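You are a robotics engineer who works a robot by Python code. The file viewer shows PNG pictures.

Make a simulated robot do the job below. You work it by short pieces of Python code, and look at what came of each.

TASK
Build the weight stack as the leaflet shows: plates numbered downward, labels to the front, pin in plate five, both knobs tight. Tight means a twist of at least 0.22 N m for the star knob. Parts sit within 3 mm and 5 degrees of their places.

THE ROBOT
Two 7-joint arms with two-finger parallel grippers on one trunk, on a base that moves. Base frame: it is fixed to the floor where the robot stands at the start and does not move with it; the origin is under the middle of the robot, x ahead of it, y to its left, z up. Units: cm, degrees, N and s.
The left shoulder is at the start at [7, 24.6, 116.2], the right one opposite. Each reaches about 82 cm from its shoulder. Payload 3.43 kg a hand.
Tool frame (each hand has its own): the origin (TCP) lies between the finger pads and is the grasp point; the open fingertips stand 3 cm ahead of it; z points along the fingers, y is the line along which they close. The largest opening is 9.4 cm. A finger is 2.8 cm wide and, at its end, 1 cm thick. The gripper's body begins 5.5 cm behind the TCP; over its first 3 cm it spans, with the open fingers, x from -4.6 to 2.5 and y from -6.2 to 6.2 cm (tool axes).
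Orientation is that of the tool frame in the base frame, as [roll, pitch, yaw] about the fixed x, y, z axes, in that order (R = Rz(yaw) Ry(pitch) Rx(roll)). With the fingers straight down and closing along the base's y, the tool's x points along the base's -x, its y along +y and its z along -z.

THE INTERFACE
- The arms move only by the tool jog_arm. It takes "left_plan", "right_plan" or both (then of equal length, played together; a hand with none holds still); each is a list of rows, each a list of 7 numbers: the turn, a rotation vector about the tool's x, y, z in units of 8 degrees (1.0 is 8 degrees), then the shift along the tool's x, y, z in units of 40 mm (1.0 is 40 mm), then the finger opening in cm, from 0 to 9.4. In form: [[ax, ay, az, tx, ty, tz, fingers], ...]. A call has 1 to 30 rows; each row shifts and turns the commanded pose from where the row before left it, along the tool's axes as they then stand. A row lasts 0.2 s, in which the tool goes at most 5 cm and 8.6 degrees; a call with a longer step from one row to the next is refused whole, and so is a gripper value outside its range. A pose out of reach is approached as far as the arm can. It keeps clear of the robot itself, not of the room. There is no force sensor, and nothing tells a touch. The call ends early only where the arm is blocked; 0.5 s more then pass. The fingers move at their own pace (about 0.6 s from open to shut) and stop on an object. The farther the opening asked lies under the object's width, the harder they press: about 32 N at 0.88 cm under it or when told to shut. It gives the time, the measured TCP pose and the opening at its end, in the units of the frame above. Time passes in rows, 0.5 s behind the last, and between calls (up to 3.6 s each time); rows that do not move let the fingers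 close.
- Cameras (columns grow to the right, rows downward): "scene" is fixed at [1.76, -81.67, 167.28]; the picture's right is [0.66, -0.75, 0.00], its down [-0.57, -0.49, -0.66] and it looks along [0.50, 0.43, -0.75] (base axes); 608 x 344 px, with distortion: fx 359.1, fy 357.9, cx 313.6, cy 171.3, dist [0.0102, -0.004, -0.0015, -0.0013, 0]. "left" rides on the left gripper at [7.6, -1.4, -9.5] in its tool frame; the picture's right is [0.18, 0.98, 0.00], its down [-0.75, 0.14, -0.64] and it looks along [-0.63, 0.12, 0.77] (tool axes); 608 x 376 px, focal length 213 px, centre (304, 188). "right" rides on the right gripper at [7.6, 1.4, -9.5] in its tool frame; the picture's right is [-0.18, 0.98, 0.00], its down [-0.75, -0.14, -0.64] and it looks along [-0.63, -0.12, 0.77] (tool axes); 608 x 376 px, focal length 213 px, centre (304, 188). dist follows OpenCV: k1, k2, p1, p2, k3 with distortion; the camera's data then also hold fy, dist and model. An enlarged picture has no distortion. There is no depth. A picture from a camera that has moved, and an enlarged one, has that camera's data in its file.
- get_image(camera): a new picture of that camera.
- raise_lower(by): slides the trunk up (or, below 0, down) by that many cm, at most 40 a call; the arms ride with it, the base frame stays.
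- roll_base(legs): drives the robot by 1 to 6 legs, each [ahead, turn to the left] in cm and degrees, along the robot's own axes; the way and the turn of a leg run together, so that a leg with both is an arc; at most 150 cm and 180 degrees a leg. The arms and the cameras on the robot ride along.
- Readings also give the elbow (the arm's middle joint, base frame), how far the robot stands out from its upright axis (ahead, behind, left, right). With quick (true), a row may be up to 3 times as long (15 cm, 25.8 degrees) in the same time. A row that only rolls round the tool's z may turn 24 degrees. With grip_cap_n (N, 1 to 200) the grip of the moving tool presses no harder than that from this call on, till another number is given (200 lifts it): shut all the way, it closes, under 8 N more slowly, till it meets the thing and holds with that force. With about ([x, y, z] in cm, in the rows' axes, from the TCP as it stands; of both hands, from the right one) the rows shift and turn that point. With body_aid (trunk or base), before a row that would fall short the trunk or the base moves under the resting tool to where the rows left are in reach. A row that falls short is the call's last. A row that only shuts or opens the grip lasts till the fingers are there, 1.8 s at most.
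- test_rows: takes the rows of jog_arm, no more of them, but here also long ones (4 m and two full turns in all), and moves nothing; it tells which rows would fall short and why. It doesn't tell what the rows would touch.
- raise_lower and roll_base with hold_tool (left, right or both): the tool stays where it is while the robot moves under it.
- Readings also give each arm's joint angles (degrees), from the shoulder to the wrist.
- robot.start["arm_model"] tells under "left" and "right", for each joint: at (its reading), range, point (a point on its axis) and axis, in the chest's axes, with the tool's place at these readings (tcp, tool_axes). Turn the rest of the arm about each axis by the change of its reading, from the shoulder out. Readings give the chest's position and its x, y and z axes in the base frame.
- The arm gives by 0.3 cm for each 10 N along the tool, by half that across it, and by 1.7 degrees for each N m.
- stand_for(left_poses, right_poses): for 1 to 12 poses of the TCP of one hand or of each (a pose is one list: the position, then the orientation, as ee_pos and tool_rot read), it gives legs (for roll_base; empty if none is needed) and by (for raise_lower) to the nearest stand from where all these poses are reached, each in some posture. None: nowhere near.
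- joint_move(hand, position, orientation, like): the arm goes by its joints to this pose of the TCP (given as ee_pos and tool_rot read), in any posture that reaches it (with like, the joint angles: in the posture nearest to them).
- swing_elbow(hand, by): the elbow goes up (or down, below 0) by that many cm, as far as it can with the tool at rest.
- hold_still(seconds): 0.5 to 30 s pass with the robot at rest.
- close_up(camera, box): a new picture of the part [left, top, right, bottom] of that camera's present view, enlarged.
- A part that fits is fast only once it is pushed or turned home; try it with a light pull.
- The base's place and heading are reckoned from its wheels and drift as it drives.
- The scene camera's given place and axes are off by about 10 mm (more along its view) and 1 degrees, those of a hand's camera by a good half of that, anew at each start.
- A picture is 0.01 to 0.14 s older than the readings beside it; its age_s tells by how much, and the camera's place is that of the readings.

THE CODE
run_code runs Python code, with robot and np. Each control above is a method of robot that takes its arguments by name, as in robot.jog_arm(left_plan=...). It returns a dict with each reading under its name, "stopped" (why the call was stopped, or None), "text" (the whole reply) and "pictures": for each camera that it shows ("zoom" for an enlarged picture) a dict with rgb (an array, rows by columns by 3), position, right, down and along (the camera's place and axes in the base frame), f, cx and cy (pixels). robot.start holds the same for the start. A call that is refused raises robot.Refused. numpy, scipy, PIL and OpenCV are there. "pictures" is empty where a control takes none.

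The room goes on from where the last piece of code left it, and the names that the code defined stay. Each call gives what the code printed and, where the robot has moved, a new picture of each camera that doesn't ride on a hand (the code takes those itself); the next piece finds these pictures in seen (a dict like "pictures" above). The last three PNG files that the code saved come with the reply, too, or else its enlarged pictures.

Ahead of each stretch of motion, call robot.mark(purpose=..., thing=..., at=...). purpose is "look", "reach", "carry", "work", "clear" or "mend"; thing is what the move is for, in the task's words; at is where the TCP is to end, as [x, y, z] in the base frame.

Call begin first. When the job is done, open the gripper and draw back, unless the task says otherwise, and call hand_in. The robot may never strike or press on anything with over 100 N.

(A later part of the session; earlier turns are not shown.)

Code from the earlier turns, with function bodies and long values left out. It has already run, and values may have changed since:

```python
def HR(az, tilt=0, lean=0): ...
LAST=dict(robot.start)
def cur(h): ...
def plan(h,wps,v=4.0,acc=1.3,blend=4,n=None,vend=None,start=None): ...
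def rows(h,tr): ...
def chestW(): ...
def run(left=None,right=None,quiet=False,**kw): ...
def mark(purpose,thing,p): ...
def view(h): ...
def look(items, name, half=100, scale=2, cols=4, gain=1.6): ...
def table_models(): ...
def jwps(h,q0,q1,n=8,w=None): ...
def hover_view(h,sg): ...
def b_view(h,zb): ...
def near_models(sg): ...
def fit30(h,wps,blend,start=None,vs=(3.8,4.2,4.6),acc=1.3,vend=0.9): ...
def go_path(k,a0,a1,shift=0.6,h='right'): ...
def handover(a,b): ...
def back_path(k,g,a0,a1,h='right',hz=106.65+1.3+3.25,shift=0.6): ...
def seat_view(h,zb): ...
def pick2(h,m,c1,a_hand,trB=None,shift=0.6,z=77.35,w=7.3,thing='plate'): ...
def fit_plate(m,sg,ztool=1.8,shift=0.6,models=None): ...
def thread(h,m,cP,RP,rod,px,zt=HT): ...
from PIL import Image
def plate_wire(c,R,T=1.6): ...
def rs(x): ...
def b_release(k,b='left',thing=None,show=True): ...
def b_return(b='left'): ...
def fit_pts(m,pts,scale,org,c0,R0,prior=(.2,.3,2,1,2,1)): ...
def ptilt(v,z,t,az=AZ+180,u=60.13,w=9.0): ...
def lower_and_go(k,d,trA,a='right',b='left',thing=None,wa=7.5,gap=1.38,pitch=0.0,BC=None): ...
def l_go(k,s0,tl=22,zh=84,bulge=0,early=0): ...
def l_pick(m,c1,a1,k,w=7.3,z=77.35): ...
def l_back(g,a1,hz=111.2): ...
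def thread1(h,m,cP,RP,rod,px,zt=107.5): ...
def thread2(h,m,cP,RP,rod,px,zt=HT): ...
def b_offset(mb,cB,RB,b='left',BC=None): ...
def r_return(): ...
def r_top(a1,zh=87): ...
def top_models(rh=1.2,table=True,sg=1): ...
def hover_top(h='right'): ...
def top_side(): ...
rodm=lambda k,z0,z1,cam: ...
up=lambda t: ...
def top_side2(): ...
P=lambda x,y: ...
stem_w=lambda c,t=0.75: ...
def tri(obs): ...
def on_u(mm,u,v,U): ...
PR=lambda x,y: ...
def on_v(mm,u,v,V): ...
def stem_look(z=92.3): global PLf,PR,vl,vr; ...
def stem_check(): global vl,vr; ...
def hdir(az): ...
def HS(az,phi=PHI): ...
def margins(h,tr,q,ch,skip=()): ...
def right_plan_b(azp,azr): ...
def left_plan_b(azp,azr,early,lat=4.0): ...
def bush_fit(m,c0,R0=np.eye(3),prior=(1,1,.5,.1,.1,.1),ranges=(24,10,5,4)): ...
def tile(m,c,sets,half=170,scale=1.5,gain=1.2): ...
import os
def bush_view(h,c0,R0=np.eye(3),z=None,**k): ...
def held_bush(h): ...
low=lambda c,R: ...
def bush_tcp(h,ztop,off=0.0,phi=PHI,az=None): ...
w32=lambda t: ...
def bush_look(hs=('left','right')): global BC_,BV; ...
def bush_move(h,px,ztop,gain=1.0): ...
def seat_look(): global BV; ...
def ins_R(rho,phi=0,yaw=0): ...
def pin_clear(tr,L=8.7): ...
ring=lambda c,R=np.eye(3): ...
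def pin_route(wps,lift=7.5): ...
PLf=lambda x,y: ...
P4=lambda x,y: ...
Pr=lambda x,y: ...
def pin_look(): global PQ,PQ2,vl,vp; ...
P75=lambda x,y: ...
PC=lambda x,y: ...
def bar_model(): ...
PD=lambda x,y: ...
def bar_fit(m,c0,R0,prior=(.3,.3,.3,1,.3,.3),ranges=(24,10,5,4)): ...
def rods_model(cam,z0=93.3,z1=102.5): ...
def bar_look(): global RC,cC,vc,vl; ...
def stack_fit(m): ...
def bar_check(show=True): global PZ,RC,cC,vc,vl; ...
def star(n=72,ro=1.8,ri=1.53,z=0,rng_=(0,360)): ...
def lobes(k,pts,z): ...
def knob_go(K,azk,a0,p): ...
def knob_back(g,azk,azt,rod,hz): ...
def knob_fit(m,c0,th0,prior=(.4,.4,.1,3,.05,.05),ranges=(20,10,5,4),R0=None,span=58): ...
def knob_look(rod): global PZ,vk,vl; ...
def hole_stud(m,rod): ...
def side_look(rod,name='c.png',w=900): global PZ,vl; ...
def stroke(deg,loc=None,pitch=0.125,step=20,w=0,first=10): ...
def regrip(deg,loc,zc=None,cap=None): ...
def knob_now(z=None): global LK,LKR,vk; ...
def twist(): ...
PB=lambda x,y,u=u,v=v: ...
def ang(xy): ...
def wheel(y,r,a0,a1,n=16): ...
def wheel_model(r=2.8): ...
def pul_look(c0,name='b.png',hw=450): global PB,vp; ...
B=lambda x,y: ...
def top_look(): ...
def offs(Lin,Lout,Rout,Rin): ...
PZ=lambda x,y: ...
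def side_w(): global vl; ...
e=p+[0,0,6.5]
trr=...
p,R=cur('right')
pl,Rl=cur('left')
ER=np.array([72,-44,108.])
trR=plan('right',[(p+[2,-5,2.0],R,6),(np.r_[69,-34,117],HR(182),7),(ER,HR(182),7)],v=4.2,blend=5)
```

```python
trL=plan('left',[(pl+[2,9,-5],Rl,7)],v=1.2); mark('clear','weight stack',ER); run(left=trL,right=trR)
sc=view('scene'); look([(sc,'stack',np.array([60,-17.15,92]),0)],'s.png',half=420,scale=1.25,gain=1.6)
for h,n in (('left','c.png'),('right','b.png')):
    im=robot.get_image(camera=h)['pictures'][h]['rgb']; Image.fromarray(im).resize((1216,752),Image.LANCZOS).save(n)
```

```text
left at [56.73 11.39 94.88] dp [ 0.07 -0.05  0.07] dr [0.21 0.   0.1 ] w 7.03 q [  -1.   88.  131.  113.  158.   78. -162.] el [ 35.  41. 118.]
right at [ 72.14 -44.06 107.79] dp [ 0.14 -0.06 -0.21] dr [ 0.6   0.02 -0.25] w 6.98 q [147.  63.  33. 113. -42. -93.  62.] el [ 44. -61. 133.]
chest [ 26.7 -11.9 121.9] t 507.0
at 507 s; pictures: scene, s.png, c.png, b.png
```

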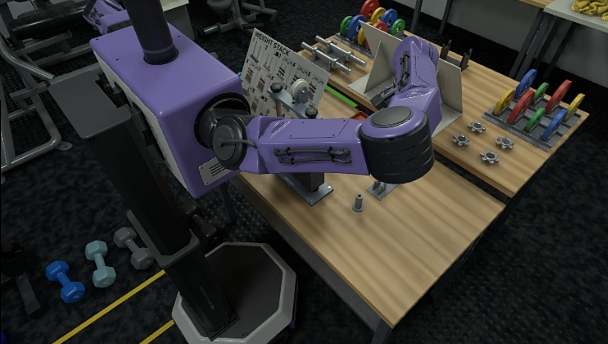

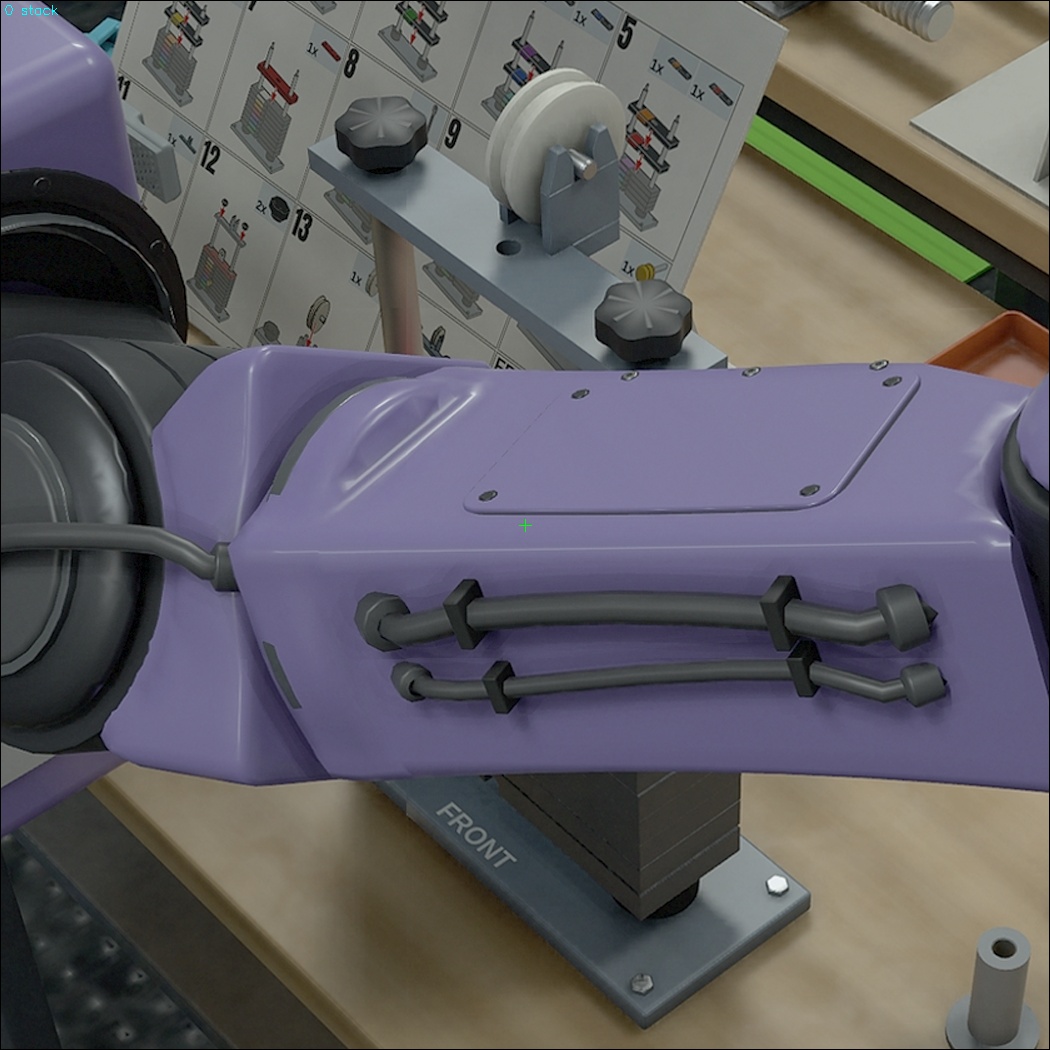

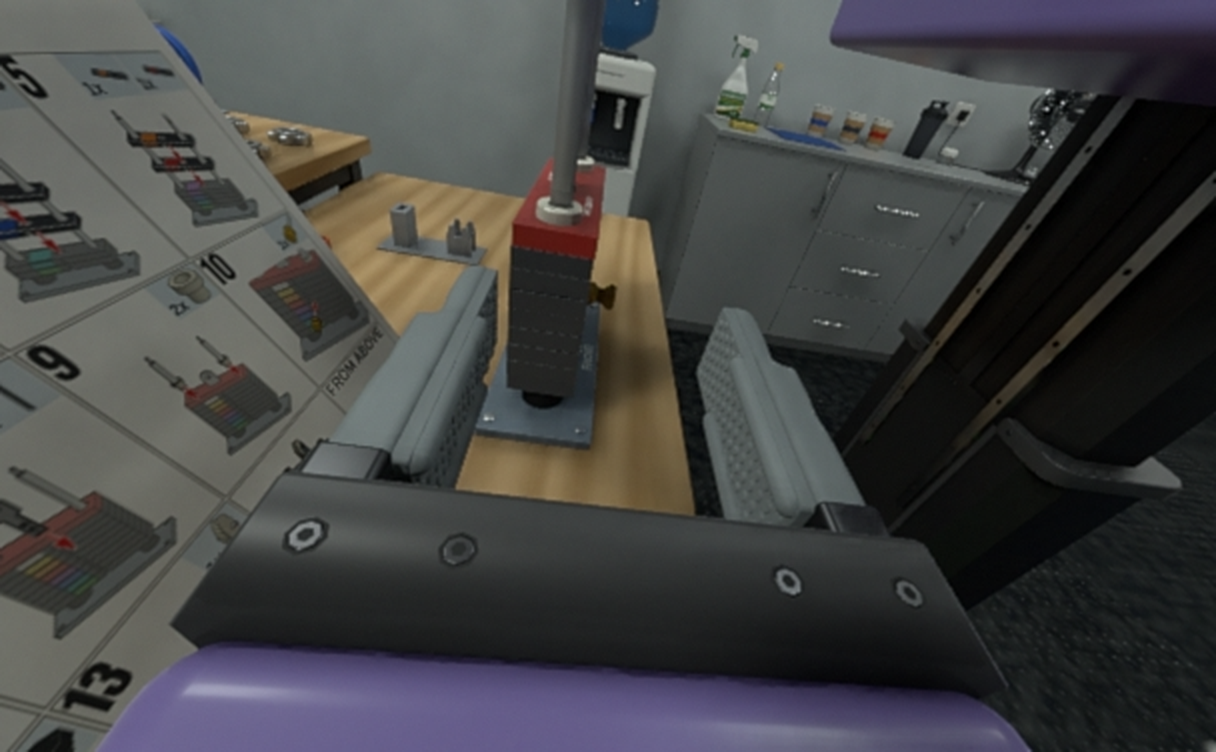

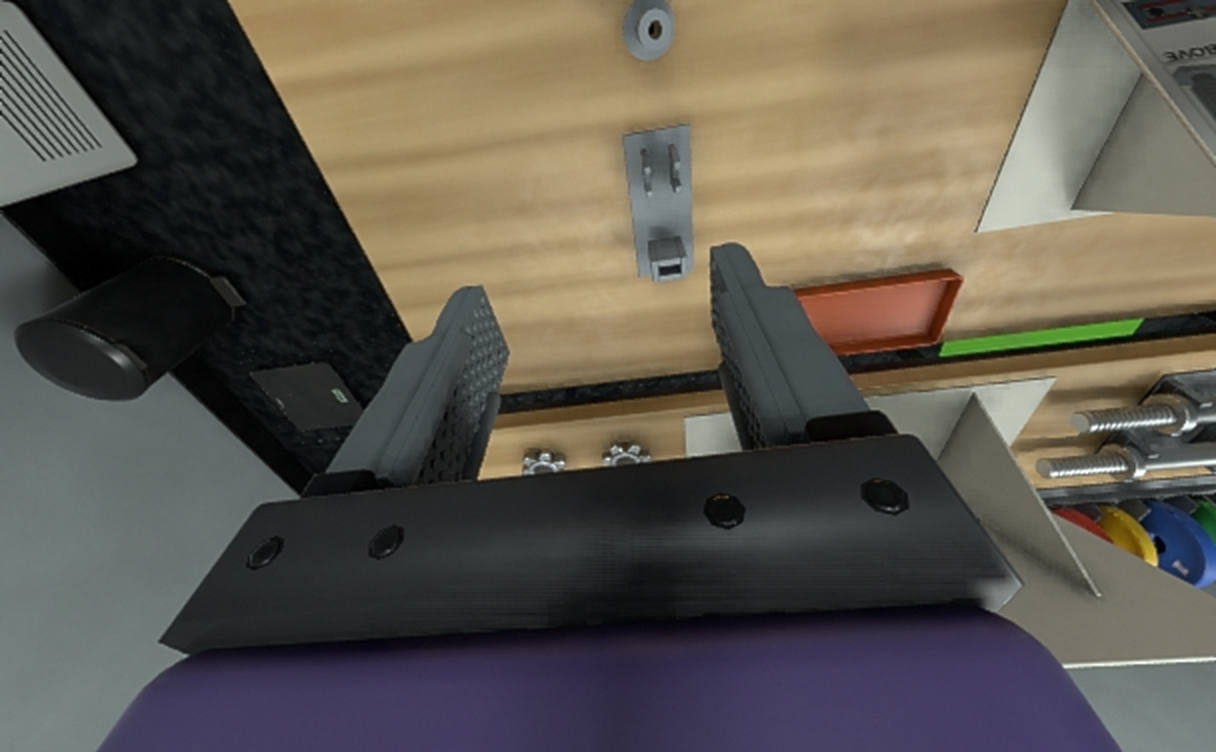

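```python
look([(sc,'pulley',np.array([62.55,-17.1,108.5]),0)],'s.png',half=110,scale=4,gain=1.4)
z=robot.close_up(camera='left',box=[220,60,340,230])['pictures']['zoom']['rgb']; z=(255*(z/255.)**(1/1.5)).astype(np.uint8); Image.fromarray(z).resize((z.shape[1]*3,z.shape[0]*3),Image.LANCZOS).save('c.png'); os.remove('b.png'); print(z.shape)
```

```text
(376, 608, 3)
at 507 s; pictures: s.png, c.png
```

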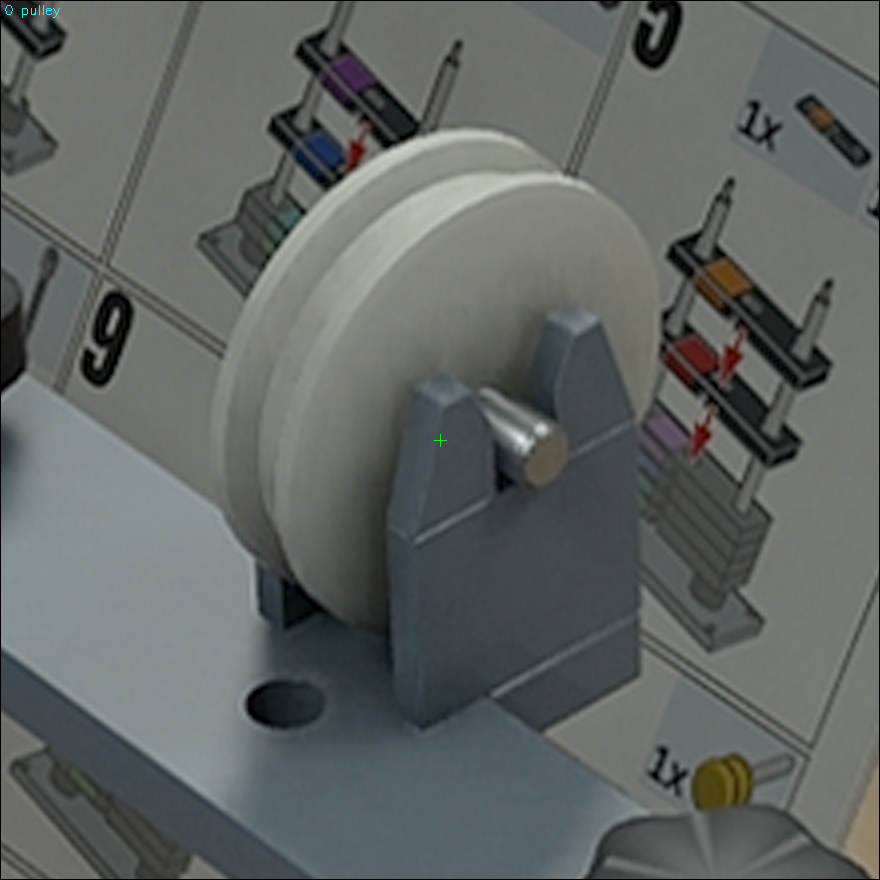

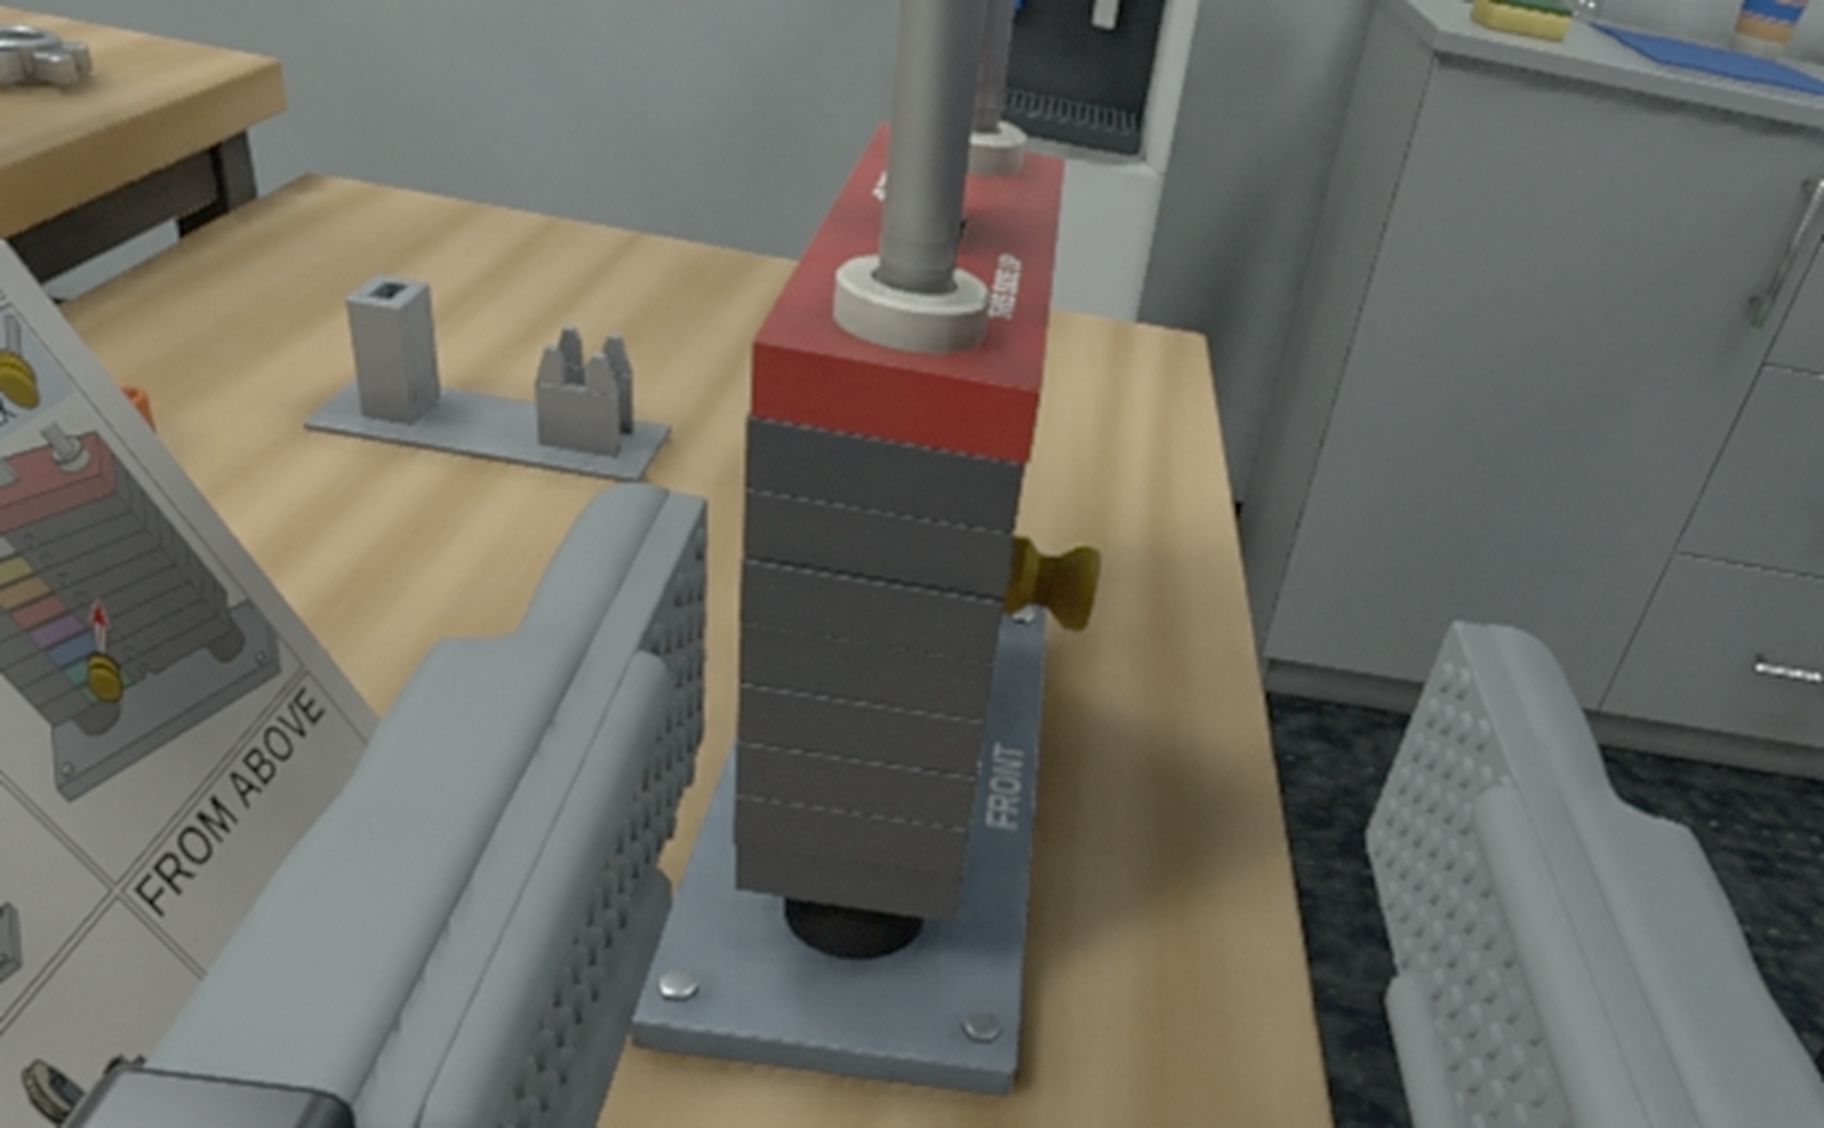

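Request:
hand_in()

```text
Handed in.
```

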